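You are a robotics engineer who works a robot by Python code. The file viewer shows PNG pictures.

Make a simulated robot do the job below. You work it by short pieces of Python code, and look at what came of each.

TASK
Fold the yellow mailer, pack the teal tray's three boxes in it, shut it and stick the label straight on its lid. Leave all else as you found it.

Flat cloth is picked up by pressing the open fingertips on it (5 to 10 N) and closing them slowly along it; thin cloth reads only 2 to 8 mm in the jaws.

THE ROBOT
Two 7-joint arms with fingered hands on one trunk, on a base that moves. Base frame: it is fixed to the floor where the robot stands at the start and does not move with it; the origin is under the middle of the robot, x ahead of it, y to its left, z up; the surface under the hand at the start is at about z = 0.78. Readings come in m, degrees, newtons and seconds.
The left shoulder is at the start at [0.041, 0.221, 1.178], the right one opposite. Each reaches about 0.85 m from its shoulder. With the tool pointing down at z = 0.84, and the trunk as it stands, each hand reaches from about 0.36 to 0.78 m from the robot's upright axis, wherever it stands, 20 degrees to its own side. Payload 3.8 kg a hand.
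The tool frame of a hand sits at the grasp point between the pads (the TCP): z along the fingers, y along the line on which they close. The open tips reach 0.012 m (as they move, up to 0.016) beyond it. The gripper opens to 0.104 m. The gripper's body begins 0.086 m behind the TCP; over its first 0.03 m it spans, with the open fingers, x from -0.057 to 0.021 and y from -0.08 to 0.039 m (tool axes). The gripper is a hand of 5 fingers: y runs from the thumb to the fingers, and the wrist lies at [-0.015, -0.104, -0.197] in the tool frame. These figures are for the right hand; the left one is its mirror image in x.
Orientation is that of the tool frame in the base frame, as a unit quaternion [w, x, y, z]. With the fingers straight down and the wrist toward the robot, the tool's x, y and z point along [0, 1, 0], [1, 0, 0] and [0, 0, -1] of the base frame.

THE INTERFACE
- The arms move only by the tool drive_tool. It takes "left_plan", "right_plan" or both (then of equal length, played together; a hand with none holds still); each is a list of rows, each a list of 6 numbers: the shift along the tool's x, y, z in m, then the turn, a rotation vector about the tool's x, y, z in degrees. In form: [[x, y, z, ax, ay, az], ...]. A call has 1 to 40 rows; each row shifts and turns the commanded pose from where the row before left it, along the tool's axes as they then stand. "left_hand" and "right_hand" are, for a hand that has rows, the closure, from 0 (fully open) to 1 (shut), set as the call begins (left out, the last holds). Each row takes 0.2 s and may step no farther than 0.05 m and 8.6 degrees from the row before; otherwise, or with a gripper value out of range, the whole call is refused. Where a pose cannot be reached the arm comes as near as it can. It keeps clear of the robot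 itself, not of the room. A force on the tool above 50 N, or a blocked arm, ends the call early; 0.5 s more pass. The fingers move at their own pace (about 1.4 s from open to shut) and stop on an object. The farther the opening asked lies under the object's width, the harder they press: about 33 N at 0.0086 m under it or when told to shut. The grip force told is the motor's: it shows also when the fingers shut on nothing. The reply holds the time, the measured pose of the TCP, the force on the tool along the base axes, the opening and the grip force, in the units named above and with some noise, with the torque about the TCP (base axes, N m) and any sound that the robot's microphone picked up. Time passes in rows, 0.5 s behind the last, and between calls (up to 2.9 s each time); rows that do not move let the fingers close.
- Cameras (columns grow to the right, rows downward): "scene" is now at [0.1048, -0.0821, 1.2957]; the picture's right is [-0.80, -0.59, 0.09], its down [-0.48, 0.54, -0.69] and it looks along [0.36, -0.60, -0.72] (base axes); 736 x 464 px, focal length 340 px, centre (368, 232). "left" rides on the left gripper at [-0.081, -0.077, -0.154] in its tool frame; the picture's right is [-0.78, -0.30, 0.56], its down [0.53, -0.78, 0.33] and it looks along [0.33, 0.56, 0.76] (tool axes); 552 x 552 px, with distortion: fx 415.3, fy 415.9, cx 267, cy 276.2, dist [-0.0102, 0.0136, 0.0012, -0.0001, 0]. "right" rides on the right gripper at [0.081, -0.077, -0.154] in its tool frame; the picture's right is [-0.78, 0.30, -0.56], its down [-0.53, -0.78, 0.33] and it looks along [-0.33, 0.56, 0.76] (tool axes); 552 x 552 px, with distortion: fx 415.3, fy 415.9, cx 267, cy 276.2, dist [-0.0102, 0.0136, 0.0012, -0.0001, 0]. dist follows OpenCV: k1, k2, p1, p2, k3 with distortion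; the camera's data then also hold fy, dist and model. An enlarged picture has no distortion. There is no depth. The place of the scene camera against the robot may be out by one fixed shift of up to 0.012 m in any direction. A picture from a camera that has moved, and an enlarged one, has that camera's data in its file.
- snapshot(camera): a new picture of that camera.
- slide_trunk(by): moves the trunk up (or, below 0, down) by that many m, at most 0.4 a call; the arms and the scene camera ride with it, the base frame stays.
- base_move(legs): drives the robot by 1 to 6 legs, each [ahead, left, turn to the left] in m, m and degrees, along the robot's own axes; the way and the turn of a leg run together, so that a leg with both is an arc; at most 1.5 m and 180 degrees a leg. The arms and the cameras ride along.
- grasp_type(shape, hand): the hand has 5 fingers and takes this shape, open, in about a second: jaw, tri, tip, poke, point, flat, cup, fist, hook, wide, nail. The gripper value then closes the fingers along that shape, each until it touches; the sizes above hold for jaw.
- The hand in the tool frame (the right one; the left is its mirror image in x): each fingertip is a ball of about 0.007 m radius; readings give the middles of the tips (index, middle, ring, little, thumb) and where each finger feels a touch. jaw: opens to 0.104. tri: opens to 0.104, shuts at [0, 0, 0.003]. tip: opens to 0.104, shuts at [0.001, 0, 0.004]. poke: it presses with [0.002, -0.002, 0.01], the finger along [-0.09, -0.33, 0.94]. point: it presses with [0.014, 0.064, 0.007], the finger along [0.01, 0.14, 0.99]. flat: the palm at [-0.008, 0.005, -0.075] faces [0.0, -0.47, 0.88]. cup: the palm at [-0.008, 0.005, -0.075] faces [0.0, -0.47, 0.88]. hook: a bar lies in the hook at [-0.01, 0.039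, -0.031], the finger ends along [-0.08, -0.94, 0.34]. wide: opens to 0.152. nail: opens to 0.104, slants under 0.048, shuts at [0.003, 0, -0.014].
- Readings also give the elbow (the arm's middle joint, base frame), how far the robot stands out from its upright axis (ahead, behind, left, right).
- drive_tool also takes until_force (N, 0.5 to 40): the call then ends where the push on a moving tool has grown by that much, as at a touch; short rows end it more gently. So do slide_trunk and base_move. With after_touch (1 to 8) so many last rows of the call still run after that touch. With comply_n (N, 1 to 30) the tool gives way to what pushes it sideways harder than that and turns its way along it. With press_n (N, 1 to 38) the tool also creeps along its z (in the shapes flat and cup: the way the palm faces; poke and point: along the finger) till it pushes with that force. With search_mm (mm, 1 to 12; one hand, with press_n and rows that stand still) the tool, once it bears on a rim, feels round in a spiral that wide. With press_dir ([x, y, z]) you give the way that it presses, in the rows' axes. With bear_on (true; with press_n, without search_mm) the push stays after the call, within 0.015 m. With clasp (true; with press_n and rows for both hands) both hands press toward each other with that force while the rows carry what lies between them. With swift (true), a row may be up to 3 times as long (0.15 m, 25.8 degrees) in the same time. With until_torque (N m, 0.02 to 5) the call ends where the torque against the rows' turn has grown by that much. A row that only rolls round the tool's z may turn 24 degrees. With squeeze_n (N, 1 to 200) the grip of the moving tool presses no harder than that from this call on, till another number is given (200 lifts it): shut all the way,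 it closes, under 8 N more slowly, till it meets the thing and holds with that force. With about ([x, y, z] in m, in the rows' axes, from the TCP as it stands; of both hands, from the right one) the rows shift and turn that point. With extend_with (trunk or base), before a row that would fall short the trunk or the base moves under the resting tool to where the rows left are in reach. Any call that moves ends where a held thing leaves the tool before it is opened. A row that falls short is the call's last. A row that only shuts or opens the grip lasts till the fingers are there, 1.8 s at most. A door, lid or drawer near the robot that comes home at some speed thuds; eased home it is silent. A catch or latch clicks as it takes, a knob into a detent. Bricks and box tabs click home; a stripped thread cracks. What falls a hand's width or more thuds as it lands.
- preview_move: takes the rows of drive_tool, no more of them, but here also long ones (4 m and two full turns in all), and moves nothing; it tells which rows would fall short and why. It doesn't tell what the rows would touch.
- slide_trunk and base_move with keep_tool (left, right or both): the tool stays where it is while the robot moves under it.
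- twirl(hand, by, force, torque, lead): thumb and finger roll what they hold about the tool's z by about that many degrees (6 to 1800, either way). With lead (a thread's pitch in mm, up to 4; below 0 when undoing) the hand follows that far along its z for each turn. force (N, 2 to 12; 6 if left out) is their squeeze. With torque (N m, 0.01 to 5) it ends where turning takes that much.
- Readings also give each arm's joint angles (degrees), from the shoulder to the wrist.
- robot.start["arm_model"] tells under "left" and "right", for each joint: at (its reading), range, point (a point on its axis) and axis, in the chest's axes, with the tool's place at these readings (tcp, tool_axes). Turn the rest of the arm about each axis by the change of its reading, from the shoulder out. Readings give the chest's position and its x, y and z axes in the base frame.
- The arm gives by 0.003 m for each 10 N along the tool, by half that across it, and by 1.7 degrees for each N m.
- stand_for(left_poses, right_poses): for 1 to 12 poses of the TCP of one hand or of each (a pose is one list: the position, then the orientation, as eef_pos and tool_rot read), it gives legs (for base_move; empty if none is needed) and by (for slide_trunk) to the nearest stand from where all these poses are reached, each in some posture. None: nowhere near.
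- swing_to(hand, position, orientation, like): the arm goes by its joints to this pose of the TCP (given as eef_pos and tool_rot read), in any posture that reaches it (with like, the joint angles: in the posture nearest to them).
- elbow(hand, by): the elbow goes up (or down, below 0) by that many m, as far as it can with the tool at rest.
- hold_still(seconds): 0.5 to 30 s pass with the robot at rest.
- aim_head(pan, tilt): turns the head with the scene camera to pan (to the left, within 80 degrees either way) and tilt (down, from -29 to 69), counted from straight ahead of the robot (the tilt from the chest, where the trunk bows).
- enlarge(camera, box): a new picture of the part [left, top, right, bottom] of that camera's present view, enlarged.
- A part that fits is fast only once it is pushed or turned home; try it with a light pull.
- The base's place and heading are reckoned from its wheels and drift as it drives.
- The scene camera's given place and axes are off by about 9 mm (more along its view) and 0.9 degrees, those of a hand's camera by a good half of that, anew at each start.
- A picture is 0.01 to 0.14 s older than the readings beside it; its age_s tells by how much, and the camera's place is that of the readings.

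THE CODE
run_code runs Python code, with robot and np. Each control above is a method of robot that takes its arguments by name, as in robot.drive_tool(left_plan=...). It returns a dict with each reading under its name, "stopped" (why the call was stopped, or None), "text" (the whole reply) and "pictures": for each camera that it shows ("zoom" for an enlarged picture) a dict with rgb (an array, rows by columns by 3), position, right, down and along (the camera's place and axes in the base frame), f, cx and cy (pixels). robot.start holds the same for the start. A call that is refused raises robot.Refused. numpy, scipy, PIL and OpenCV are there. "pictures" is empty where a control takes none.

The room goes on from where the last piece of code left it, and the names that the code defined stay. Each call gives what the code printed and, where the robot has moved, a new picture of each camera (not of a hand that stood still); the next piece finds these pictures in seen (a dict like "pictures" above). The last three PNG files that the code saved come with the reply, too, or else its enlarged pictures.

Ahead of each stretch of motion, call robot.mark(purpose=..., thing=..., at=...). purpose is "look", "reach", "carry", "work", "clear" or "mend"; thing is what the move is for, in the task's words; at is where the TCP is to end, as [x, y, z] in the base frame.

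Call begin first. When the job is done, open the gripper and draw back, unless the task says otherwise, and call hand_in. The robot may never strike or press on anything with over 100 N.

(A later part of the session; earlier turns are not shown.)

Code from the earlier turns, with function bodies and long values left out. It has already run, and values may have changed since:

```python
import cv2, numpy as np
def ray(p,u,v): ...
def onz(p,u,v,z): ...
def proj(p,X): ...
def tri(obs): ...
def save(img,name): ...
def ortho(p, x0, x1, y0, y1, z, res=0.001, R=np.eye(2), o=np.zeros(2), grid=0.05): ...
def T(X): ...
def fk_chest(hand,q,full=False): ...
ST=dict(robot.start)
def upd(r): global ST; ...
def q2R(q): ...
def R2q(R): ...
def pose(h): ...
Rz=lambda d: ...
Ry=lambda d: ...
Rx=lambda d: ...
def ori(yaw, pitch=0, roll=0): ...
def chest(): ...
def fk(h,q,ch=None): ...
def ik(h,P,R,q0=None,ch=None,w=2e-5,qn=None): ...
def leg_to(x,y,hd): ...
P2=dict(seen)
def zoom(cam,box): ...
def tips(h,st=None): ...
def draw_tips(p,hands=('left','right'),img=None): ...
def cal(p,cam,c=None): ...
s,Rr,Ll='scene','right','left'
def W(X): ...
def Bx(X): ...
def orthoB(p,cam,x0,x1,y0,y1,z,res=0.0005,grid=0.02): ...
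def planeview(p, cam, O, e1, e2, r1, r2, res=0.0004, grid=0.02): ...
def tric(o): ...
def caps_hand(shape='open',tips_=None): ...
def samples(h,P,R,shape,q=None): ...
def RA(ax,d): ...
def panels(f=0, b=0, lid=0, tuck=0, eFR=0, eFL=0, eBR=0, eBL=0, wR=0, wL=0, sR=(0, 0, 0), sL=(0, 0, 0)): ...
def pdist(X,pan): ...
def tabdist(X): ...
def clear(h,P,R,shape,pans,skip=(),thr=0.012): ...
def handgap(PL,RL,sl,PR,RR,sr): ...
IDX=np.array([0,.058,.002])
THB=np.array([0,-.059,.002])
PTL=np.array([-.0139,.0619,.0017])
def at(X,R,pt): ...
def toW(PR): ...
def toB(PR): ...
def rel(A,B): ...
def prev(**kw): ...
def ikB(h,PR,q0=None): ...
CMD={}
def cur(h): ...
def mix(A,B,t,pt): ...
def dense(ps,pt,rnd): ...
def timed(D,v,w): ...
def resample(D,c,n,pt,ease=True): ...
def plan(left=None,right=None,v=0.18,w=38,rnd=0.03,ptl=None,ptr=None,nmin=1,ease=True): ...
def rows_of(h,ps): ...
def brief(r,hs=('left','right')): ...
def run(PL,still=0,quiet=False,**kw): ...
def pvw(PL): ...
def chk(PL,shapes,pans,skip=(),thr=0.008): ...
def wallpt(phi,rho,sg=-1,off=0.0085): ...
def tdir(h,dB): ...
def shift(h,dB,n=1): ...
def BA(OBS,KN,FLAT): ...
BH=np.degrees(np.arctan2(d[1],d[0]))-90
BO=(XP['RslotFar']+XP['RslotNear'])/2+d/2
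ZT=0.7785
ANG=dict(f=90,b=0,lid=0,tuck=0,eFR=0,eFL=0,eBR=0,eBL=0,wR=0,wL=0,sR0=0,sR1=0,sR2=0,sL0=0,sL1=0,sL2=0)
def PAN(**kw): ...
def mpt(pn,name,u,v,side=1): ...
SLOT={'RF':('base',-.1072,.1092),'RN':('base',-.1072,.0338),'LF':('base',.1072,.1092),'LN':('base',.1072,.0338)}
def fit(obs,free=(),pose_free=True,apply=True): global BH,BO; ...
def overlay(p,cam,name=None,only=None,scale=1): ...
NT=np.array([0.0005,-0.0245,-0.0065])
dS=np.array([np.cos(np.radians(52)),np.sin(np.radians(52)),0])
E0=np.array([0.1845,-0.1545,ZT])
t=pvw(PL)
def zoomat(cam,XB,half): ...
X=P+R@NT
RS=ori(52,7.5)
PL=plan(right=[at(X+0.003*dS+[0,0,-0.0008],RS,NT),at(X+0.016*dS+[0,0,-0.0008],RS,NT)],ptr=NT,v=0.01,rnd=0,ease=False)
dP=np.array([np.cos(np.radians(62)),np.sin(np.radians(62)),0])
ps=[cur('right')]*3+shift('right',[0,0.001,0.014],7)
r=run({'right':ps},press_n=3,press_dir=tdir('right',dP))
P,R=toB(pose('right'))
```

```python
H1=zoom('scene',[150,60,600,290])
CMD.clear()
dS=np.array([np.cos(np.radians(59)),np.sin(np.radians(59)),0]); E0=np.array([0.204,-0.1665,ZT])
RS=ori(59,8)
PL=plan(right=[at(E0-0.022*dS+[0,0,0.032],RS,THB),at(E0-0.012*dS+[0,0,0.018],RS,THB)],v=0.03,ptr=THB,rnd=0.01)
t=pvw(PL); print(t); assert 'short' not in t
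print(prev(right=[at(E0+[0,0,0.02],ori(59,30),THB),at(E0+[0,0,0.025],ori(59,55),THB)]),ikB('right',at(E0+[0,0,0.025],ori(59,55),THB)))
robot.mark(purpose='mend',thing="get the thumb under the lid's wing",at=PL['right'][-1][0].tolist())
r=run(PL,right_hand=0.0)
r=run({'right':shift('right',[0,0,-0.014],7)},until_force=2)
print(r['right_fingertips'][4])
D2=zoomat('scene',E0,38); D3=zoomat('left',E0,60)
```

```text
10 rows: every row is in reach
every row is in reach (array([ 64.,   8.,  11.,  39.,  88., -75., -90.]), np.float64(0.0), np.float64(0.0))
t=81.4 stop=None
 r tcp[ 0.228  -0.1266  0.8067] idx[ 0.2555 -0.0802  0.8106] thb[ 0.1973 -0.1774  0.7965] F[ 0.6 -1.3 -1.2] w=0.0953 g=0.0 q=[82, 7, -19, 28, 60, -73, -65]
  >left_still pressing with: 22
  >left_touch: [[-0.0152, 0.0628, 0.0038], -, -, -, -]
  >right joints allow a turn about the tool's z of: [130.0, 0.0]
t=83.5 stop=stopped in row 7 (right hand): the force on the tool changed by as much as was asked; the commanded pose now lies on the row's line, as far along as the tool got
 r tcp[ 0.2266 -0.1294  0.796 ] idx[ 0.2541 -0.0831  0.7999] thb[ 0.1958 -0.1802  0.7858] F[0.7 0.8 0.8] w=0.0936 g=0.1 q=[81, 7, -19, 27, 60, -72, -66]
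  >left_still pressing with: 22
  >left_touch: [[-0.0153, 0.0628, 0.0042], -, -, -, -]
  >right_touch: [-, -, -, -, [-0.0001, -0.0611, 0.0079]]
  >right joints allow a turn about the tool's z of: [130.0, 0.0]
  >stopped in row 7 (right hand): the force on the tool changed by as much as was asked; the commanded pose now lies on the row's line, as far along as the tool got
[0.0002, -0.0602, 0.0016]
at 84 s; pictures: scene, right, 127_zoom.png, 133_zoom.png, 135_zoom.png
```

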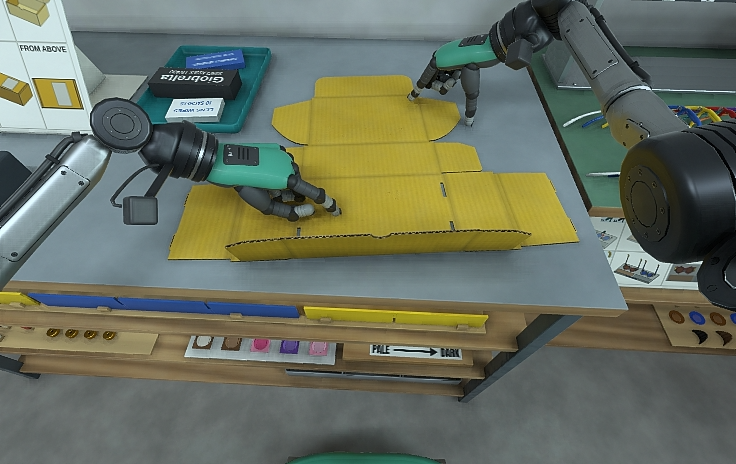

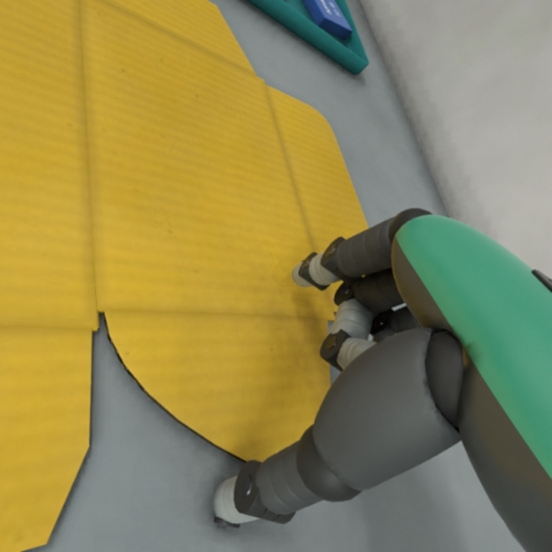

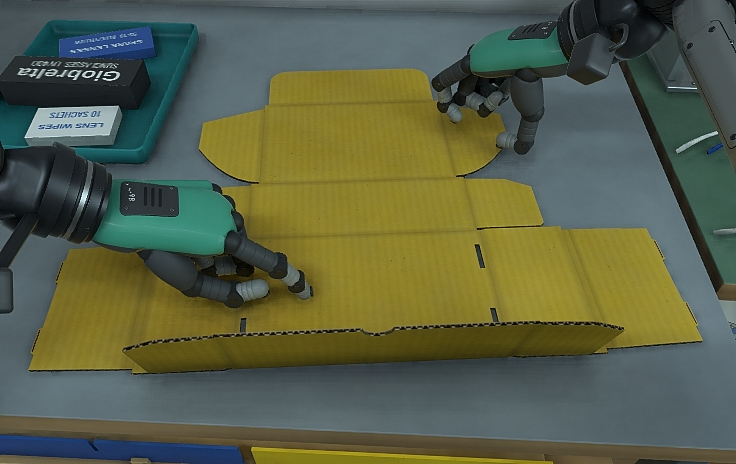

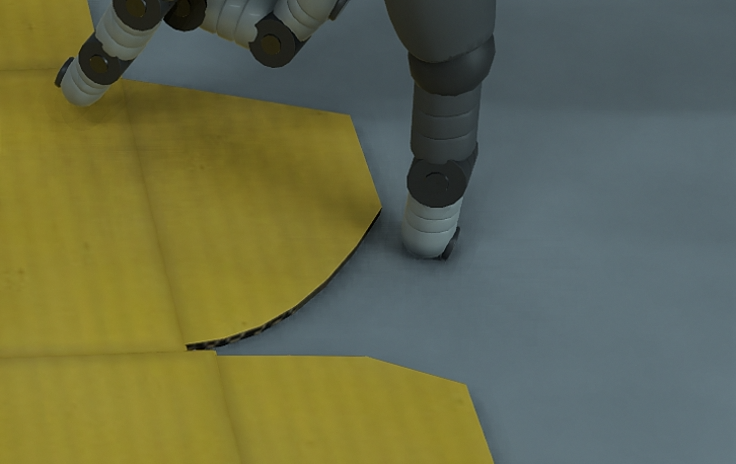

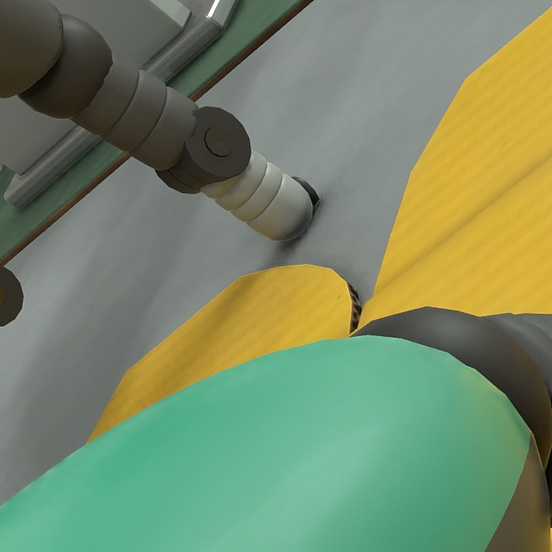

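```python
THB=np.array([0.0002,-0.060,0.0018])
P,R=toB(cur('right')); X=P+R@THB
robot.mark(purpose='work',thing="get the thumb under the lid's wing",at=(pose('right')[0]+Rz(BH)@dS*0.011).tolist())
RS=ori(59,11)
PL=plan(right=[at(X+0.006*dS+[0,0,0.0002],RS,THB),at(X+0.015*dS+[0,0,-0.0002],RS,THB)],ptr=THB,v=0.01,rnd=0,ease=False)
print(pvw(PL))
r=run(PL,until_force=2.5)
print(r['right_fingertips'][4],(Bx(tips('right')[4])-E0)@dS)
D2=zoomat('scene',E0,38); D3=zoomat('left',E0,60)
```

```text
8 rows: every row is in reach
t=85.3 stop=stopped in row 4 (right hand): the force on the tool changed by as much as was asked; the commanded pose now lies on the row's line, as far along as the tool got
 r tcp[ 0.2264 -0.1262  0.8001] idx[ 0.2539 -0.0799  0.8054] thb[ 0.1961 -0.1758  0.7896] F[-0.2  0.3  1.1] w=0.0933 g=0.1 q=[80, 7, -18, 30, 61, -72, -66]
  >left_still pressing with: 22
  >left_touch: [[-0.0148, 0.063, 0.004], -, -, -, -]
  >right joints allow a turn about the tool's z of: [130.0, 0.0]
  >stopped in row 4 (right hand): the force on the tool changed by as much as was asked; the commanded pose now lies on the row's line, as far along as the tool got
[0.0006, -0.0591, 0.0004] -0.012044029832583777
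at 86 s; pictures: scene, left, 140_zoom.png, 142_zoom.png
```

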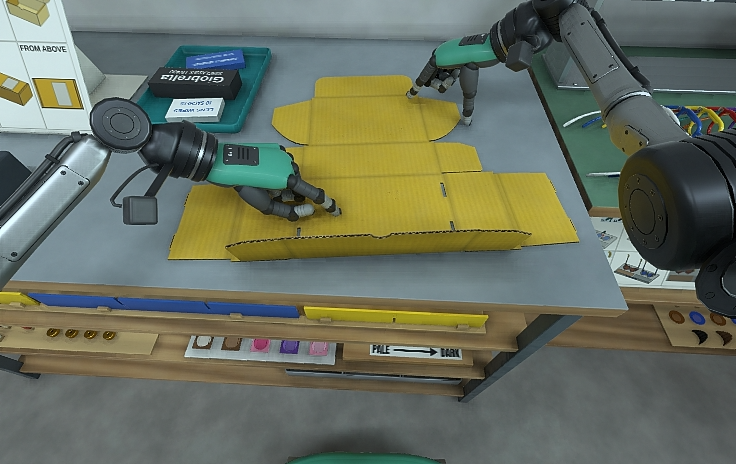

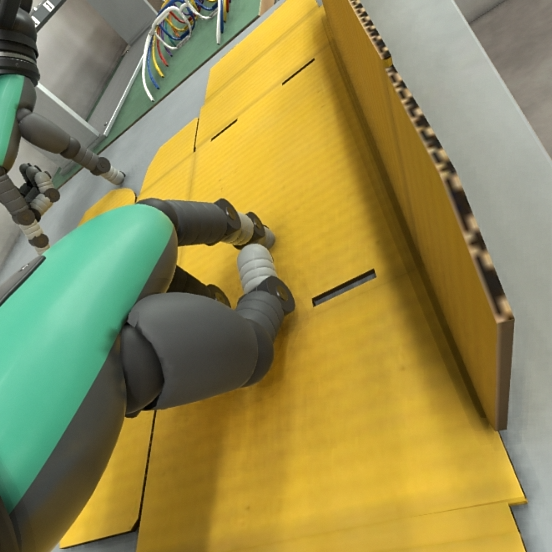

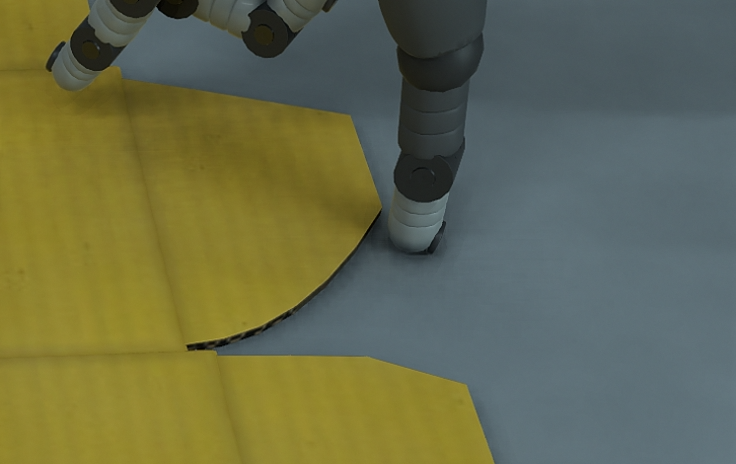

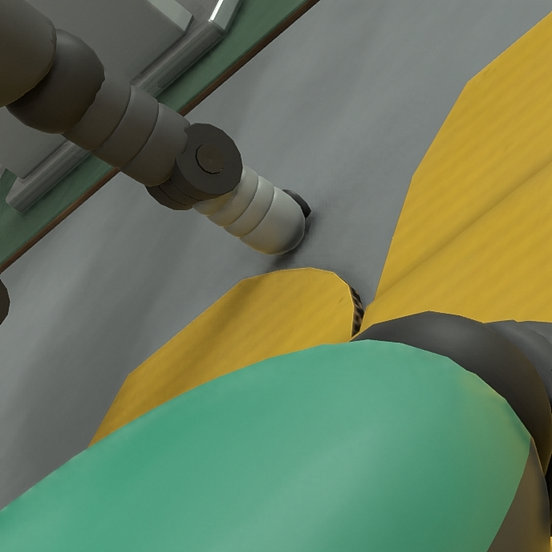

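```python
CMD.clear()
P,R=cur('right')
ps=[(P+[0,0,-0.0015],R),(P+[0,0,-0.003],R)]; d=Rz(BH)@dS
ps+=[(ps[1][0]+d*0.0015*(i+1),R) for i in range(6)]
r=run({'right':ps},still=3,press_n=2,press_dir=tdir('right',[0,0,-1]))
print(r['right_fingertips'][4],(Bx(tips('right')[4])-E0)@dS, np.array(r['right_mean force'])@Rz(BH+59))
D2=zoomat('scene',E0,38); D3=zoomat('left',E0,60)
```

```text
t=89.6 stop=None
 r tcp[ 0.2316 -0.1192  0.7988] idx[ 0.259  -0.073   0.8048] thb[ 0.2028 -0.1675  0.7872] F[-1.4 -3.6  2.5] w=0.0908 g=0.1 q=[81, 6, -18, 26, 61, -70, -67]
  >left_mean force: [2.52, -2.21, 22.79]
  >left_still pressing with: 22
  >left_touch: [[-0.0151, 0.0634, 0.0041], -, -, -, -]
  >right_mean force: [-1.92, -1.67, 2.06]
  >right_touch: [-, -, -, -, [0.002, -0.0567, 0.006]]
  >right joints allow a turn about the tool's z of: [130.0, 0.0]
[0.0, -0.0574, 0.0012] -0.0014619006634144914 [-2.5408  0.1403  2.06  ]
at 90 s; pictures: scene, right, 146_zoom.png, 148_zoom.png
```

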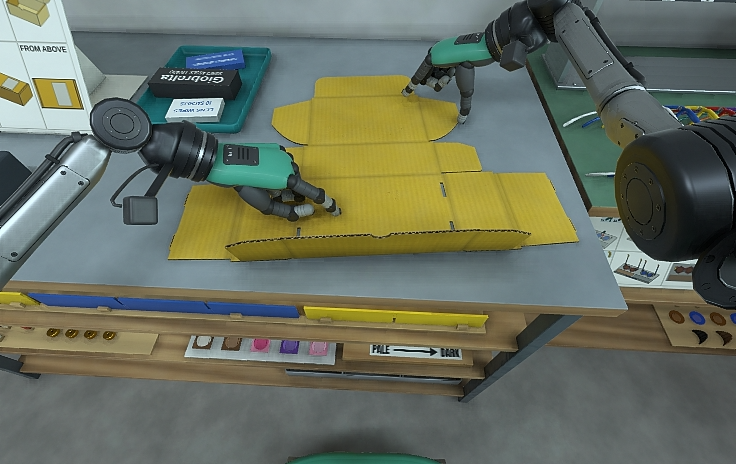

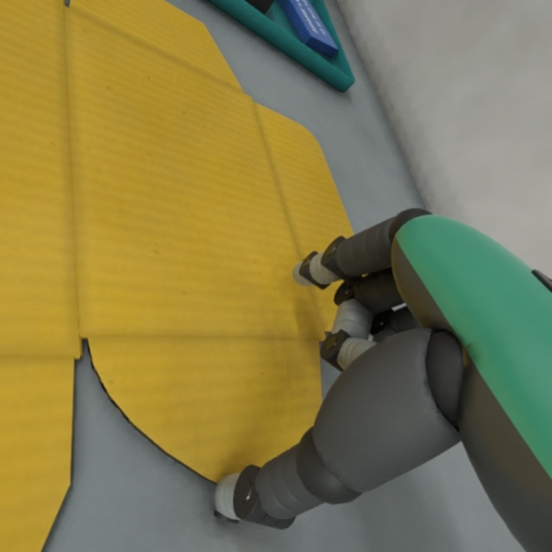

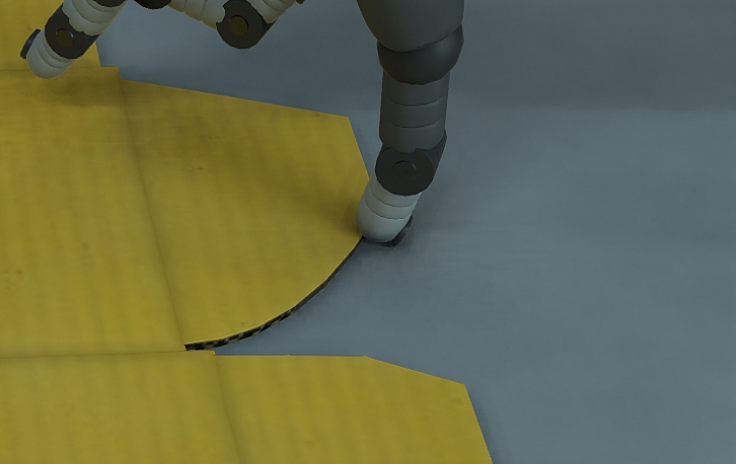

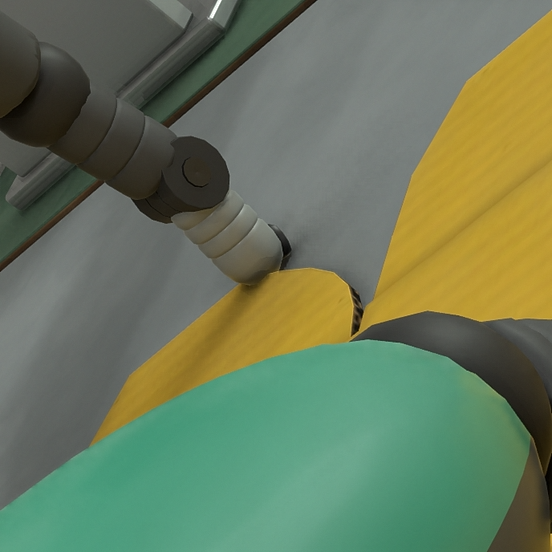

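```python
CMD.clear()
P,R=toB(cur('right')); X=P+R@THB
ax=np.array([dS[1],-dS[0],0])
ps=[]
for a,dz in[(2,0),(5,0.0002),(8,0.0005),(12,0.001),(16,0.0015),(21,0.0025),(26,0.004),(31,0.006),(36,0.008),(41,0.010)]:
    ps.append(toW(at(X+[0,0,dz],RA(ax,a)@R,THB)))
robot.mark(purpose='work',thing="roll the thumb under the lid's wing",at=ps[-1][0].tolist())
r=run({'right':ps},still=2,press_n=3,press_dir=tdir('right',dS+[0,0,-0.1]))
print(r['right_fingertips'][4],(Bx(tips('right')[4])-E0)@dS, np.array(r['right_mean force'])@Rz(BH+59))
D2=zoomat('scene',E0,50); D3=zoomat('left',E0,70)
```

```text
t=93.0 stop=None
 r tcp[ 0.2257 -0.1288  0.8461] idx[ 0.2446 -0.0984  0.8865] thb[ 0.207  -0.1602  0.7974] F[-0.2  0.7 -0.3] w=0.0948 g=0.0 q=[64, 8, 6, 40, 88, -73, -88]
  >left_mean force: [2.68, -1.85, 22.77]
  >left_still pressing with: 22
  >left_touch: [[-0.0152, 0.0625, 0.0038], -, -, -, -]
  >right_mean force: [-0.39, -0.5, 0.12]
  >right joints allow a turn about the tool's z of: [190.0, -10.0]
[-0.0001, -0.0608, 0.0017] 0.006964722187906947 [-0.6281 -0.0868  0.12  ]
at 93 s; pictures: scene, right, left, 152_zoom.png, 154_zoom.png
```

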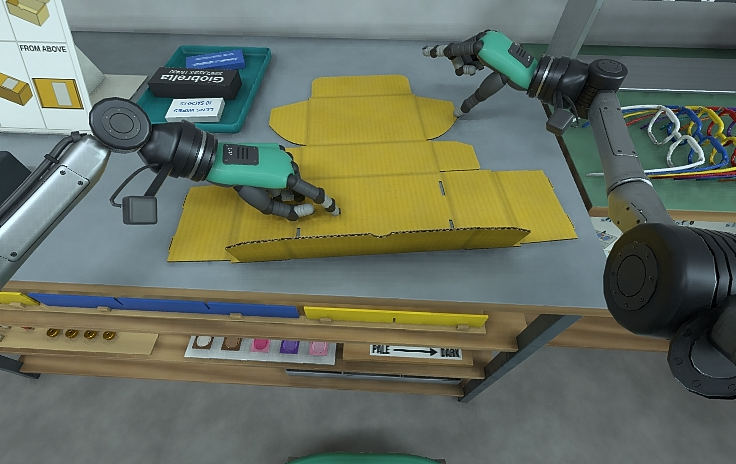

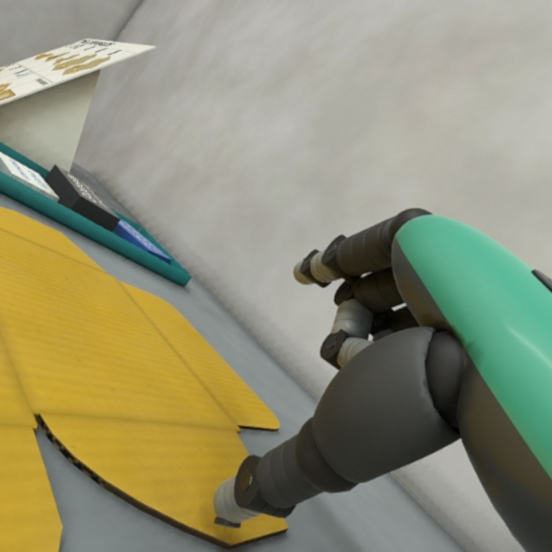

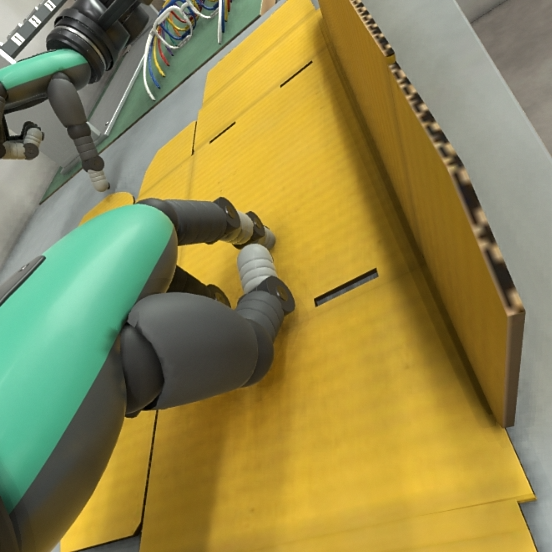

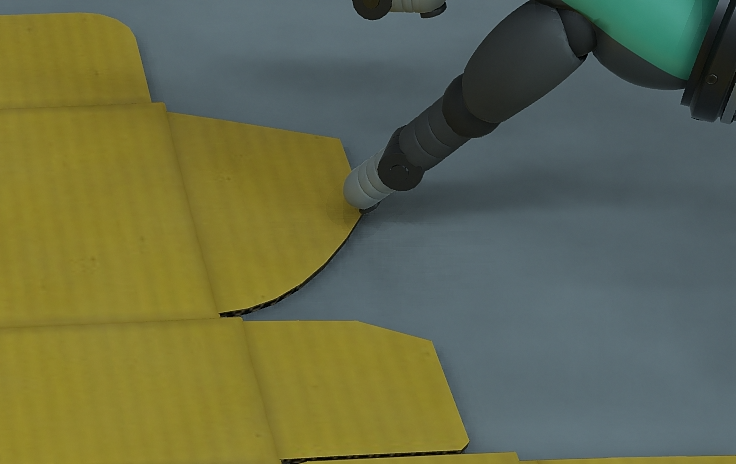

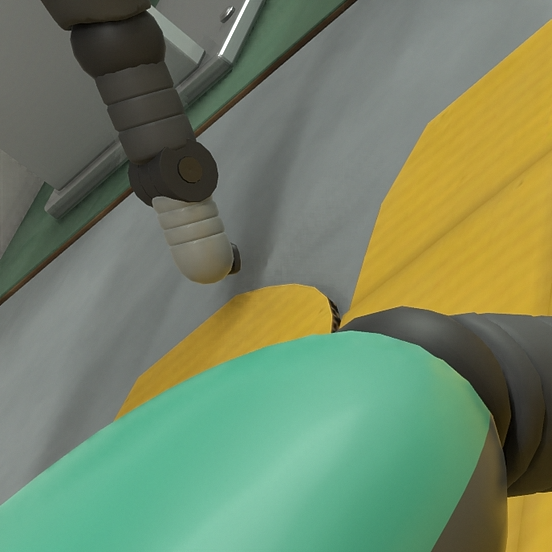

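```python
H1=zoom('scene',[150,60,600,330]); S3=seen['scene']
```

```text
at 95 s; pictures: 156_zoom.png
```

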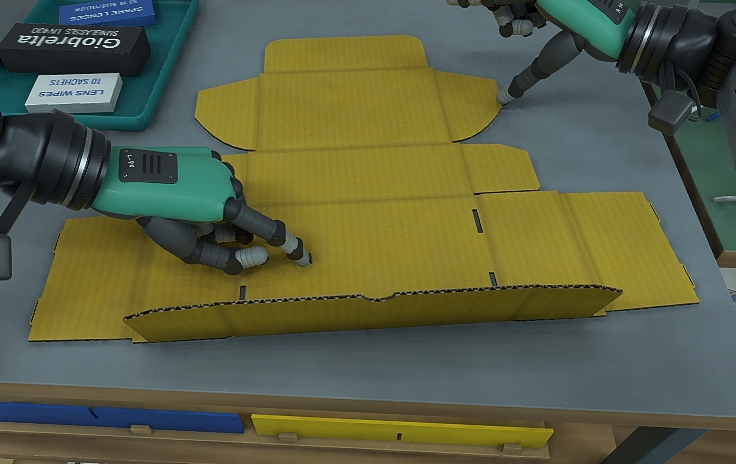

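```python
ZT=0.7788; ZM=ZT+0.0015
fit([(H1,s,477.5,221,SLOT['RF']),(H1,s,260,73,('lid',.103,.139)),(H1,s,433,67,('lid',-.103,.139)),(H1,s,698,302,('inR',-.065,.0745)),(H1,s,641,192,('inR',.065,.0745)),(H1,s,28,340,('inL',-.065,.0745)),(H1,s,132,342,('outL',-.0735,.0785)),
 (H1,s,124,320,('earFL',.061,.068,0)),(H1,s,622,292,('earFR',.061,.068,0)),(H1,s,361,296,('front',.011,.0778,0)),(H1,s,394,295,('front',-.011,.0778,0))],free=('f',))
q=cal(H1,'scene'); EA,EB=onz(q,0,382,ZT),onz(q,735,416,ZT)
print(Bx(EA),Bx(EB)); TH=np.degrees(np.arctan2(*(EA-EB)[[1,0]]))-90; print('bench heading',TH,'box',BH)
q=cal(S3,'scene'); TC=onz(q,626,310,ZT); print('corner',Bx(TC),Bx(onz(q,540,100,ZT)))
def Tb(X): return (np.array(X,float)-[EA[0],EA[1],0])@Rz(TH)     # bench frame: x=0 at the edge
print(Tb(BO),Tb(TC),'robot',Tb([*ST['robot x, y, heading'][:2],0]))
YC=Tb(TC)[1]
def tabdist(X):
    Y=Tb(W(X)); dx=np.maximum(-Y[:,0],0); dy=np.maximum(YC-0.25-Y[:,1],0); dz=np.maximum(np.maximum(Y[:,2]-ZT,ZT-0.03-Y[:,2]),0)
    return np.sqrt(dx**2+dy**2+dz**2)
q=cal(P2['scene'],'scene')
X,e=tric([(S3,s,591,208),(P2['scene'],s,546,272)]); print('second bench corner',Tb(X),e)
X,e=tric([(S3,s,591,208),(P2['scene'],s,546,272),(P2['right'],Rr,277,514)]); print('second bench corner',Tb(X),e)
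```

```text
moved [0.8 1.1] turn 1.16 {'f': 74.3} res mm [0.4 0.5 0.4 0.6 0.6 1.2 1.  2.4 0.9 0.3 0.5]
[-0.1003  0.2884  0.7788] [-0.1649 -0.2602  0.7788]
bench heading -20.375178350583383 box -13.660418904118623
corner [-0.1701 -0.2907  0.7788] [ 0.257  -0.3431  0.7788]
[ 0.1333 -0.2747  0.    ] [-0.0017 -0.5833  0.7788] robot [-0.3618 -0.2812  0.    ]
second bench corner [ 0.1564 -0.5907  0.7825] [np.float64(0.0017501467510026446), np.float64(0.001750146751002763)]
second bench corner [ 0.2015 -0.6312  0.7266] [np.float64(0.0038959276532852115), np.float64(0.005931072137420477), np.float64(0.0023552294734404027)]
at 95 s; pictures: none, as the robot has not moved
```

```python
import time
BO_now,BH_now=BO.copy(),BH
BO_t=np.array([EA[0],EA[1],0])+Rz(TH)@np.array([0.0435,-0.272,0]); BH_t=TH
BO,BH=BO_t.copy(),BH_t
_S={}
def hs(h,shape):
    if (h,shape) not in _S:
        X,rr,nm=samples(h,np.zeros(3),np.eye(3),shape); _S[h,shape]=(X[::2],rr[::2],nm[::2])
    return _S[h,shape]
def minclear(h,P,R,shape,pans,skip):
    X,rr,nm=hs(h,shape); m=~np.isin(nm,skip); X=P+X[m]@R.T; rr=rr[m]
    return min([(pdist(X,p)-rr).min() for p in pans.values()]+[(tabdist(X)-rr).min()])
def wrist_ik(h,PR):
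    # analytic scan over the elbow swivel is not needed: quick numeric check
    P,R=toW(PR); q,e,ea=ik(h,P,R,ST[h+'_joint angles']); return q,e,ea
t0=time.time()
res={}
for shape,pt,skip in[('open',THB,('t3',)),('open',IDX,('i3',)),('shut',np.array([0,.007,.004]),('i3',)),('point',np.array([.014,.062,.002]),('i3',))]:
    for phi in(50,90,135):
        pn=PAN(f=74,b=phi); pn={k:pn[k] for k in('back','earBR','lid','wingR','tuck','outR','inR','front','earFR')}
        x,z=wallpt(phi,0.068,1); out=[]
        for yaw in range(30,151,15):
            for pit in range(-20,91,15):
                for rol in range(-75,76,15):
                    k=at([x,-0.095,z],ori(yaw,pit,rol),pt); c=minclear('right',*k,shape,pn,skip)
                    if c>0.001: out.append((round(c*1000,1),yaw,pit,rol))
        res[shape,skip,phi]=out; print(shape,skip,phi,len(out),sorted(out,key=lambda o:(o[1],-o[0]))[:8])
print(time.time()-t0)
BO,BH=BO_now.copy(),BH_now
```

```text
open ('t3',) 50 25 [(np.float64(4.1), 30, 10, 75), (np.float64(2.5), 30, 25, 75), (np.float64(1.4), 30, -5, 60), (np.float64(6.7), 45, 10, 75), (np.float64(5.3), 45, 25, 75), (np.float64(2.3), 45, -5, 60), (np.float64(2.0), 45, 10, 60), (np.float64(1.8), 45, 55, -30)]
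open ('t3',) 90 89 [(np.float64(13.7), 30, -20, 60), (np.float64(13.3), 30, -20, 45), (np.float64(12.3), 30, -5, 75), (np.float64(12.2), 30, -20, 30), (np.float64(11.6), 30, -5, 60), (np.float64(11.1), 30, 10, 75), (np.float64(10.3), 30, -5, 45), (np.float64(9.6), 30, 25, 75)]
open ('t3',) 135 275 [(np.float64(17.6), 30, -5, 30), (np.float64(17.4), 30, -5, 15), (np.float64(16.5), 30, -5, 45), (np.float64(16.1), 30, -5, 0), (np.float64(15.4), 30, 10, 30), (np.float64(15.0), 30, 10, 45), (np.float64(14.9), 30, 10, 15), (np.float64(14.4), 30, -5, 60)]
open ('i3',) 50 27 [(np.float64(6.0), 75, -5, 75), (np.float64(5.5), 75, -20, 75), (np.float64(2.5), 75, 10, 60), (np.float64(1.1), 75, -5, 60), (np.float64(7.5), 90, -5, 75), (np.float64(5.3), 90, -20, 75), (np.float64(4.5), 90, 10, 60), (np.float64(3.3), 90, -5, 60)]
open ('i3',) 90 131 [(np.float64(8.6), 60, -20, 60), (np.float64(5.5), 60, -5, 45), (np.float64(5.2), 60, -20, 75), (np.float64(2.4), 60, 25, 60), (np.float64(2.3), 60, -5, 60), (np.float64(1.8), 60, 10, 75), (np.float64(1.1), 60, -5, 75), (np.float64(13.9), 75, -20, 75)]
open ('i3',) 135 189 [(np.float64(4.9), 45, -5, 45), (np.float64(2.8), 45, 10, 30), (np.float64(13.4), 60, -5, 30), (np.float64(13.3), 60, -5, 45), (np.float64(11.9), 60, -20, 60), (np.float64(10.8), 60, -20, 45), (np.float64(9.7), 60, -20, 30), (np.float64(9.7), 60, -5, 15)]
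shut ('i3',) 50 8 [(np.float64(1.5), 75, 25, 60), (np.float64(4.1), 90, 10, 75), (np.float64(2.0), 90, 10, 60), (np.float64(1.2), 90, -5, 75), (np.float64(4.5), 105, -5, 75), (np.float64(3.5), 105, 10, 75), (np.float64(1.1), 105, -5, 60), (np.float64(1.8), 120, -5, 75)]
shut ('i3',) 90 88 [(np.float64(4.3), 90, -20, 75), (np.float64(4.3), 90, -5, 75), (np.float64(4.3), 90, 10, 75), (np.float64(4.3), 90, 25, 75), (np.float64(3.8), 90, -20, 60), (np.float64(3.8), 90, -5, 60), (np.float64(3.8), 90, 10, 60), (np.float64(3.8), 90, 25, 60)]
shut ('i3',) 135 143 [(np.float64(2.9), 60, -20, 30), (np.float64(2.8), 60, -20, 45), (np.float64(2.6), 60, -20, 15), (np.float64(2.5), 60, -20, 60), (np.float64(1.8), 60, -20, 0), (np.float64(1.8), 60, -20, 75), (np.float64(5.7), 75, -20, 45), (np.float64(5.6), 75, -20, 30)]
point ('i3',) 50 38 [(np.float64(4.2), 90, -20, 75), (np.float64(2.6), 90, -5, 60), (np.float64(2.2), 90, 40, 30), (np.float64(2.0), 90, 25, 45), (np.float64(9.6), 105, -20, 75), (np.float64(6.7), 105, -5, 60), (np.float64(3.9), 105, 10, 45), (np.float64(3.0), 105, 40, 30)]
point ('i3',) 90 164 [(np.float64(3.2), 60, -5, 60), (np.float64(3.1), 60, -20, 60), (np.float64(1.1), 60, 10, 75), (np.float64(14.8), 75, -20, 75), (np.float64(14.5), 75, -5, 75), (np.float64(13.8), 75, -20, 60), (np.float64(13.2), 75, -5, 60), (np.float64(12.3), 75, 10, 60)]
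point ('i3',) 135 222 [(np.float64(11.3), 30, -20, 15), (np.float64(10.7), 30, -20, 0), (np.float64(5.6), 30, -20, -15), (np.float64(5.0), 30, -20, 30), (np.float64(15.0), 45, -20, 30), (np.float64(14.7), 45, -20, 15), (np.float64(13.2), 45, -20, 0), (np.float64(12.6), 45, -20, 45)]
39.36555480957031
at 95 s; pictures: none, as the robot has not moved
```

```python
CMD.clear()
RD=ori(42,13,5)
PL=plan(right=[at([0.15,-0.155,0.812],ori(50,28,2),THB),at([0.108,-0.15,0.803],RD,THB),at([0.108,-0.15,0.791],RD,THB)],ptr=THB,v=0.12,rnd=0.012)
t=pvw(PL); print(t); print(chk(PL,{'left':'point','right':'open'},PAN())); assert 'short' not in t
robot.mark(purpose='mend',thing='draw the mailer to the bench edge to get under its lid',at=PL['right'][-1][0].tolist())
r=run(PL)
def rigid(hands,BO2,BH2,n,pre=3,post=1):
    out={}; wts=np.ones(n); wts[0]=wts[-1]=0.35; wts[1]=wts[-2]=0.75; ss=np.cumsum(wts)/wts.sum()
    for h in hands:
        P,R=cur(h); Pb,Rb=toB((P,R)); ps=[(P,R)]*pre
        for t in ss:
            hd=BH+(BH2-BH)*t; o=BO+(BO2-BO)*t; ps.append((Rz(hd)@Pb+o,Rz(hd)@Rb))
        out[h]=ps+[ps[-1]]*post
    return out
CMD.pop('right',None)
PL=rigid(('left','right'),BO_t,BH_t,12,pre=4)
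t=pvw(PL); print(t); assert 'short' not in t
robot.mark(purpose='work',thing='draw the mailer to the bench edge',at=PL['left'][-1][0].tolist())
r=run(PL,press_n=8,press_dir=[0,-0.2,0.98])
BO,BH=BO_t.copy(),BH_t; brief(r)
H1=zoom('scene',[150,100,640,400])
```

```text
8 rows: every row is in reach
near: {'r:t3-earBR': (1, 7), 'r:t3-bench': (4, 7)} gap: (216, 'i3', 't3', 7)
t=99.5 stop=None
 r tcp[ 0.1518 -0.1097  0.8061] idx[ 0.1917 -0.0745  0.8153] thb[ 0.1078 -0.1488  0.7908] F[ 0.3 -0.1  0.2] w=0.0954 g=0.1 q=[53, 17, -18, 79, 55, -72, -29]
  >left_still pressing with: 22
  >left_touch: [[-0.0144, 0.0627, 0.0044], -, -, -, -]
  >right joints allow a turn about the tool's z of: [160.0, -60.0]
17 rows: every row is in reach
t=103.5 stop=None
 l tcp[-0.071   0.1325  0.7759] idx[-0.0816  0.0692  0.7873] thb[-0.0884  0.1067  0.8075] F[2.5 0.7 5.3] w=0.0000 g=0.1 q=[27, 50, -22, 120, 88, -71, -48]
 r tcp[ 0.0509 -0.1142  0.8036] idx[ 0.0957 -0.0819  0.8128] thb[ 0.0028 -0.1464  0.7889] F[ 3.1 -0.8  8.2] w=0.1003 g=0.0 q=[32, 25, -13, 110, 49, -74, -13]
  >left_touch: [[-0.013, 0.0627, 0.0041], -, -, -, -]
  >right_touch: [-, -, -, -, [-0.0038, -0.0665, 0.0058]]
  >left joints allow a turn about the tool's z of: [160.0, -120.0]
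  >right joints allow a turn about the tool's z of: [110.0, -170.0]
t=103.5 stop=None
 l tcp[0.0039 0.1206 0.7759] idx[0.0007 0.0565 0.7873] thb[-0.0105  0.093   0.8075] F[2.4 1.  5.3] w=0.0000 g=0.1 q=[27, 50, -22, 120, 88, -71, -48]
 r tcp[ 0.1538 -0.1102  0.8036] idx[ 0.1945 -0.0729  0.8128] thb[ 0.1097 -0.1478  0.7889] F[ 3.1 -0.4  8.2] w=0.1003 g=0.0 q=[32, 25, -13, 110, 49, -74, -13]
  >left_touch: [[-0.013, 0.0627, 0.0041], -, -, -, -]
  >right_touch: [-, -, -, -, [-0.0038, -0.0665, 0.0058]]
  >left joints allow a turn about the tool's z of: [160.0, -120.0]
  >right joints allow a turn about the tool's z of: [110.0, -170.0]
at 103 s; pictures: scene, right, left, 161_zoom.png
```

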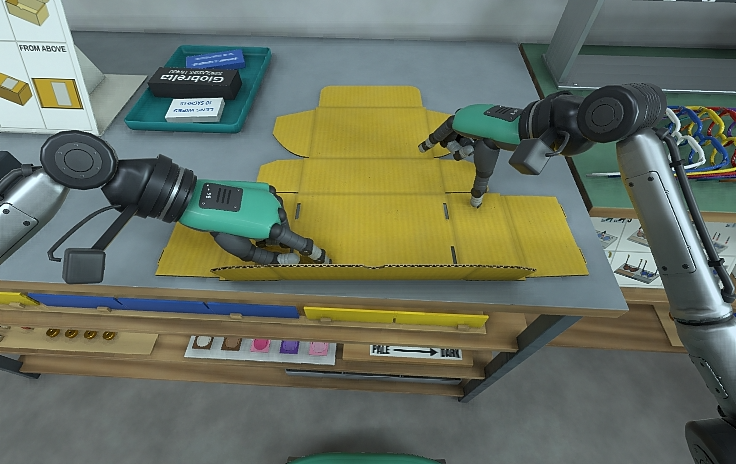

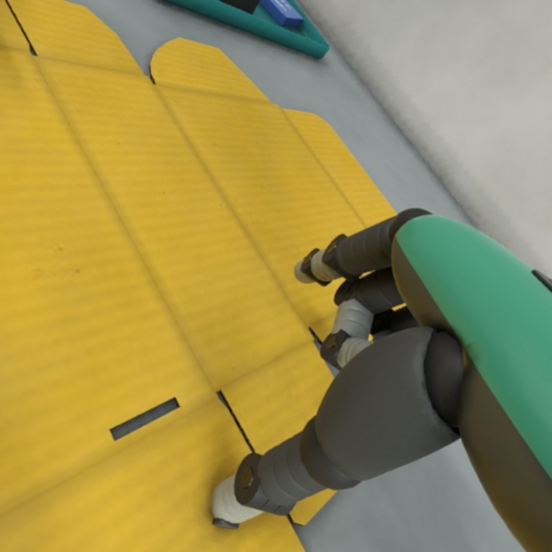

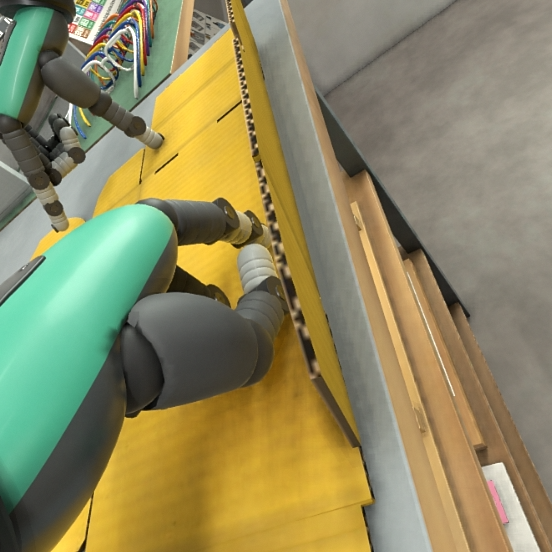

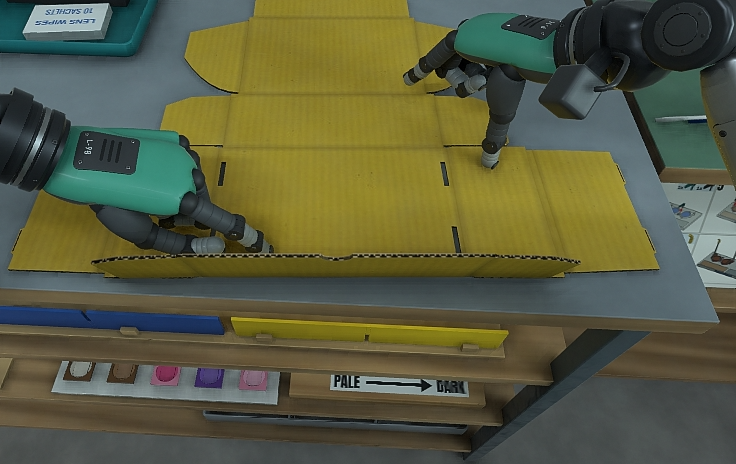

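```python
fit([(H1,s,444.5,174,SLOT['RF']),(H1,s,222.5,174,SLOT['LF']),(H1,s,456,240,SLOT['RN']),(H1,s,659,269,('inR',-.065,.0745)),(H1,s,611,152,('inR',.065,.0745)),(H1,s,8,269,('inL',-.065,.0745)),(H1,s,184,58,('wingL',.063,.068)),(H1,s,165,107,('earBL',.061,.068)),
 (H1,s,92,263,('earFL',.061,.068,0)),(H1,s,580,263,('earFR',.061,.068,0)),(H1,s,319,257,('front',.011,.0778,0)),(H1,s,353,257,('front',-.011,.0778,0))],free=('f',))
print(Tb(BO),BH-TH); brief(r)
overlay(seen['scene'],'scene','o1.png');
```

```text
moved [51.6 -2. ] turn 3.01 {'f': 72.7} res mm [0.2 0.8 1.  0.8 2.3 1.5 1.1 1.3 2.4 1.2 1.  0.9]
[ 0.0951 -0.274   0.    ] 3.006267060488778
t=103.5 stop=None
 l tcp[-0.0412  0.125   0.7759] idx[-0.0478  0.0612  0.7873] thb[-0.057   0.0982  0.8075] F[2.5 0.9 5.3] w=0.0000 g=0.1 q=[27, 50, -22, 120, 88, -71, -48]
 r tcp[ 0.0964 -0.1133  0.8036] idx[ 0.139  -0.0782  0.8128] thb[ 0.0504 -0.1486  0.7889] F[ 3.1 -0.6  8.2] w=0.1003 g=0.0 q=[32, 25, -13, 110, 49, -74, -13]
  >left_touch: [[-0.013, 0.0627, 0.0041], -, -, -, -]
  >right_touch: [-, -, -, -, [-0.0038, -0.0665, 0.0058]]
  >left joints allow a turn about the tool's z of: [160.0, -120.0]
  >right joints allow a turn about the tool's z of: [110.0, -170.0]
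at 103 s; pictures: o1.png
```

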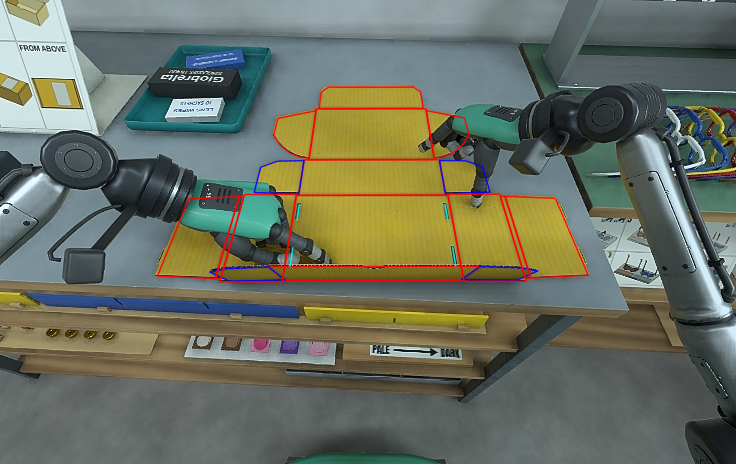

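```python
from scipy.optimize import minimize
KLEN=dict(f=.222,b=.222,lid=.206,tuck=.196,eFR=.073,eFL=.073,eBR=.073,eBL=.073,wR=.13,wL=.13,sR0=.147,sR1=.138,sR2=.138,sL0=.147,sL1=.138,sL2=.138)
def parea(poly):
    p=np.array(poly); q=np.roll(p,-1,0); c=p[:,0]*q[:,1]-p[:,1]*q[:,0]; A=c.sum()/2; return abs(A),((p+q)*c[:,None]).sum(0)/(6*A)
AREA={k:parea(v[4]) for k,v in panels().items()}
def ecrease(n,t,mx):
    k=0.027*KLEN[n]*np.pi/180; s0=0.58*mx
    if t<=mx: return 0.5*k*(t-s0)**2
    return 0.5*k*(mx-s0)**2+0.5*k*0.42*(t*t-mx*mx)
def simulate(paths,shapes,free,names,a0=None,mx0=None,every=1,fixed={},extra=None):
    a=np.array([(a0 or {}).get(n,ANG[n]) for n in free],float); mx={n:(mx0 or {}).get(n,max(0,a[i]/0.58)) for i,n in enumerate(free)}
    N=len(next(iter(paths.values())))
    for i in range(N):
        X=[];rr=[];nm=[]
        for h,ps in paths.items():
            x_,r_,n_=hs(h,shapes[h]); X.append(ps[i][0]+x_@ps[i][1].T); rr.append(r_); nm+=[h[0]+':'+k for k in n_]
        X=np.vstack(X);rr=np.concatenate(rr)
        def E(x,info=False):
            pn=PAN(**fixed,**dict(zip(free,x))); e=sum(ecrease(n,t,mx[n]) for n,t in zip(free,x)); con=[]
            for k in names:
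                o,e1,e2,n,poly=pn[k]; A,c=AREA[k]; e+=A*0.5*9.81*(o+c[0]*e1+c[1]*e2)[2]
                d=np.minimum(pdist(X,pn[k])-rr,0); e+=0.5*1500*(d**2).sum()
                zz=np.array([(o+u*e1+v*e2)[2] for u,v in poly])-ZM; e+=0.5*1500*(np.minimum(zz,0)**2).sum()
                if info and d.min()<-5e-5: con.append('%s-%s %.1fN'%(nm[d.argmin()],k,-1500*d.sum()))
            if extra: e+=extra(pn)
            return con if info else e*1000
        a=minimize(E,a,method='BFGS',options=dict(maxiter=25,gtol=2e-3)).x
        for n,t in zip(free,a): mx[n]=max(mx[n],t)
        if i%every==0 or i==N-1: print(i,{n:int(round(t)) for n,t in zip(free,a)},E(a,True))
    return a,mx
def densify(keys,pt,step=0.004):
    out=[keys[0]]
    for A,B in zip(keys[:-1],keys[1:]):
        r_=rel(A,B); n=int(max(np.linalg.norm((B[0]+B[1]@pt)-(A[0]+A[1]@pt))/step,np.linalg.norm(r_[3:])/2.5))+1
        out+=[mix(A,B,t,pt) for t in np.linspace(0,1,n+1)[1:]]
    return out
BO_now,BH_now=BO.copy(),BH; BO,BH=BO_t.copy(),BH_t
def backkeys():
    ks=[at([0.175,-0.13,ZT+0.022],ori(15,0,52),THB)]
    for phi,rho,y,o in[(24,0.092,-0.118,(18,0,56)),(36,0.08,-0.105,(22,0,60)),(50,0.072,-0.097,(26,0,62)),(65,0.069,-0.093,(28,0,62)),(80,0.068,-0.09,(28,-2,58)),(95,0.068,-0.09,(28,-4,52)),(110,0.068,-0.09,(28,-4,45)),(125,0.068,-0.09,(28,-2,36)),(138,0.068,-0.09,(28,0,28))]:
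        x,z=wallpt(phi,rho,1); ks.append(at([x,y,z],ori(*o),THB))
    return ks
ks=backkeys(); q=None
for k in ks:
    q,e,ea=ikB('right',k,q); print((k[0]+k[1]@THB).round(3),q,e,ea,clear('right',*k,'open',{n:v for n,v in PAN().items() if n in('outR','inR','front','earFR')},thr=0.01),(k[0]+k[1]@np.array([-.015,-.104,-.197])).round(2))
KH=at([-0.02,0.035,ZT+0.009],ori(-42,0),PTL); print('holder',ikB('left',KH),clear('left',*KH,'point',PAN(b=0),skip=('i3',)))
D=densify(ks,THB,0.005); t0=time.time()
simulate({'right':D,'left':[KH]*len(D)},{'right':'open','left':'point'},['b','lid','wR','eBR','wL'],['back','lid','wingR','earBR','wingL','tuck'],a0=dict(b=25,lid=10,wR=30,eBR=15),mx0=dict(b=0,lid=0,wR=0,eBR=0),every=3)
print(time.time()-t0)
BO,BH=BO_now.copy(),BH_now
```

```text
[ 0.175 -0.13   0.801] [ 45.  14.  -2.  75.  65. -75.   4.] 0.0 0.0 {'c-bench': 4} [ 0.18 -0.3   0.91]
[ 0.159 -0.118  0.81 ] [ 44.  13.  -1.  76.  69. -77.   4.] 0.0 0.0 {'c-bench': 9} [ 0.17 -0.3   0.91]
[ 0.141 -0.105  0.82 ] [ 43.  12.  -1.  77.  72. -80.   5.] 0.0 0.0 {} [ 0.17 -0.29  0.91]
[ 0.124 -0.097  0.83 ] [ 43.  11.  -1.  79.  75. -83.   5.] 0.0 0.0 {} [ 0.16 -0.28  0.91]
[ 0.108 -0.093  0.839] [ 41.  11.  -2.  83.  76. -85.   7.] 0.0 0.0 {} [ 0.16 -0.27  0.92]
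[ 0.092 -0.09   0.846] [ 39.  13.  -3.  90.  73. -86.  11.] 0.0 0.0 {} [ 0.14 -0.27  0.94]
[ 0.074 -0.09   0.849] [ 38.  15.  -6.  97.  69. -88.  15.] 0.0 0.0 {} [ 0.12 -0.25  0.96]
[ 0.056 -0.09   0.847] [ 36.  17.  -8. 104.  65. -88.  17.] 0.0 0.0 {} [ 0.1  -0.24  0.98]
[ 0.039 -0.09   0.841] [ 34.  19. -11. 112.  59. -88.  18.] 0.0 0.0 {} [ 0.07 -0.22  0.99]
[ 0.027 -0.09   0.832] [ 32.  21. -14. 118.  52. -87.  18.] 0.0 0.0 {} [ 0.04 -0.2   1.  ]
holder (array([ 23.,  42., -28., 141.,  44., -84.,  11.]), np.float64(16.6), np.float64(4.4)) {'t1-front': 4, 't2-front': 9, 'i2-base': 11, 't1-earFL': 11}
0 {'b': 12, 'lid': 6, 'wR': 30, 'eBR': 0, 'wL': 0} ['r:t1-wingR 0.7N']
3 {'b': 17, 'lid': 7, 'wR': 29, 'eBR': 0, 'wL': 0} ['r:t1-wingR 0.8N']
6 {'b': 22, 'lid': 6, 'wR': 27, 'eBR': 0, 'wL': 0} ['r:t1-wingR 0.9N']
9 {'b': 32, 'lid': 3, 'wR': 20, 'eBR': 0, 'wL': 0} ['r:t3-wingR 1.5N']
12 {'b': 41, 'lid': 1, 'wR': 17, 'eBR': 0, 'wL': 0} ['r:t3-back 0.4N', 'r:t3-lid 0.7N', 'r:t3-wingR 0.7N']
15 {'b': 49, 'lid': 1, 'wR': 17, 'eBR': 0, 'wL': 0} ['r:t3-back 1.2N', 'r:t3-lid 0.9N']
18 {'b': 59, 'lid': 2, 'wR': 18, 'eBR': 0, 'wL': 0} ['r:t3-back 2.1N', 'r:t3-lid 0.3N']
21 {'b': 70, 'lid': 3, 'wR': 18, 'eBR': 0, 'wL': 0} ['r:t3-back 2.7N']
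24 {'b': 80, 'lid': 3, 'wR': 18, 'eBR': 0, 'wL': 0} ['r:t3-back 2.9N']
27 {'b': 91, 'lid': 4, 'wR': 18, 'eBR': 0, 'wL': 0} ['r:t3-back 3.2N']
30 {'b': 102, 'lid': 5, 'wR': 18, 'eBR': 0, 'wL': 0} ['r:t3-back 3.4N']
33 {'b': 112, 'lid': 6, 'wR': 18, 'eBR': 0, 'wL': 0} ['r:t3-back 3.7N']
36 {'b': 122, 'lid': 4, 'wR': 18, 'eBR': 0, 'wL': 0} ['r:t3-back 4.5N', 'l:palm-wingL 0.2N']
39 {'b': 130, 'lid': -15, 'wR': 18, 'eBR': 1, 'wL': 0} ['r:t3-back 8.1N', 'l:palm-lid 1.7N', 'l:palm-wingL 1.2N']
13.190289497375488
at 103 s; pictures: none, as the robot has not moved
```

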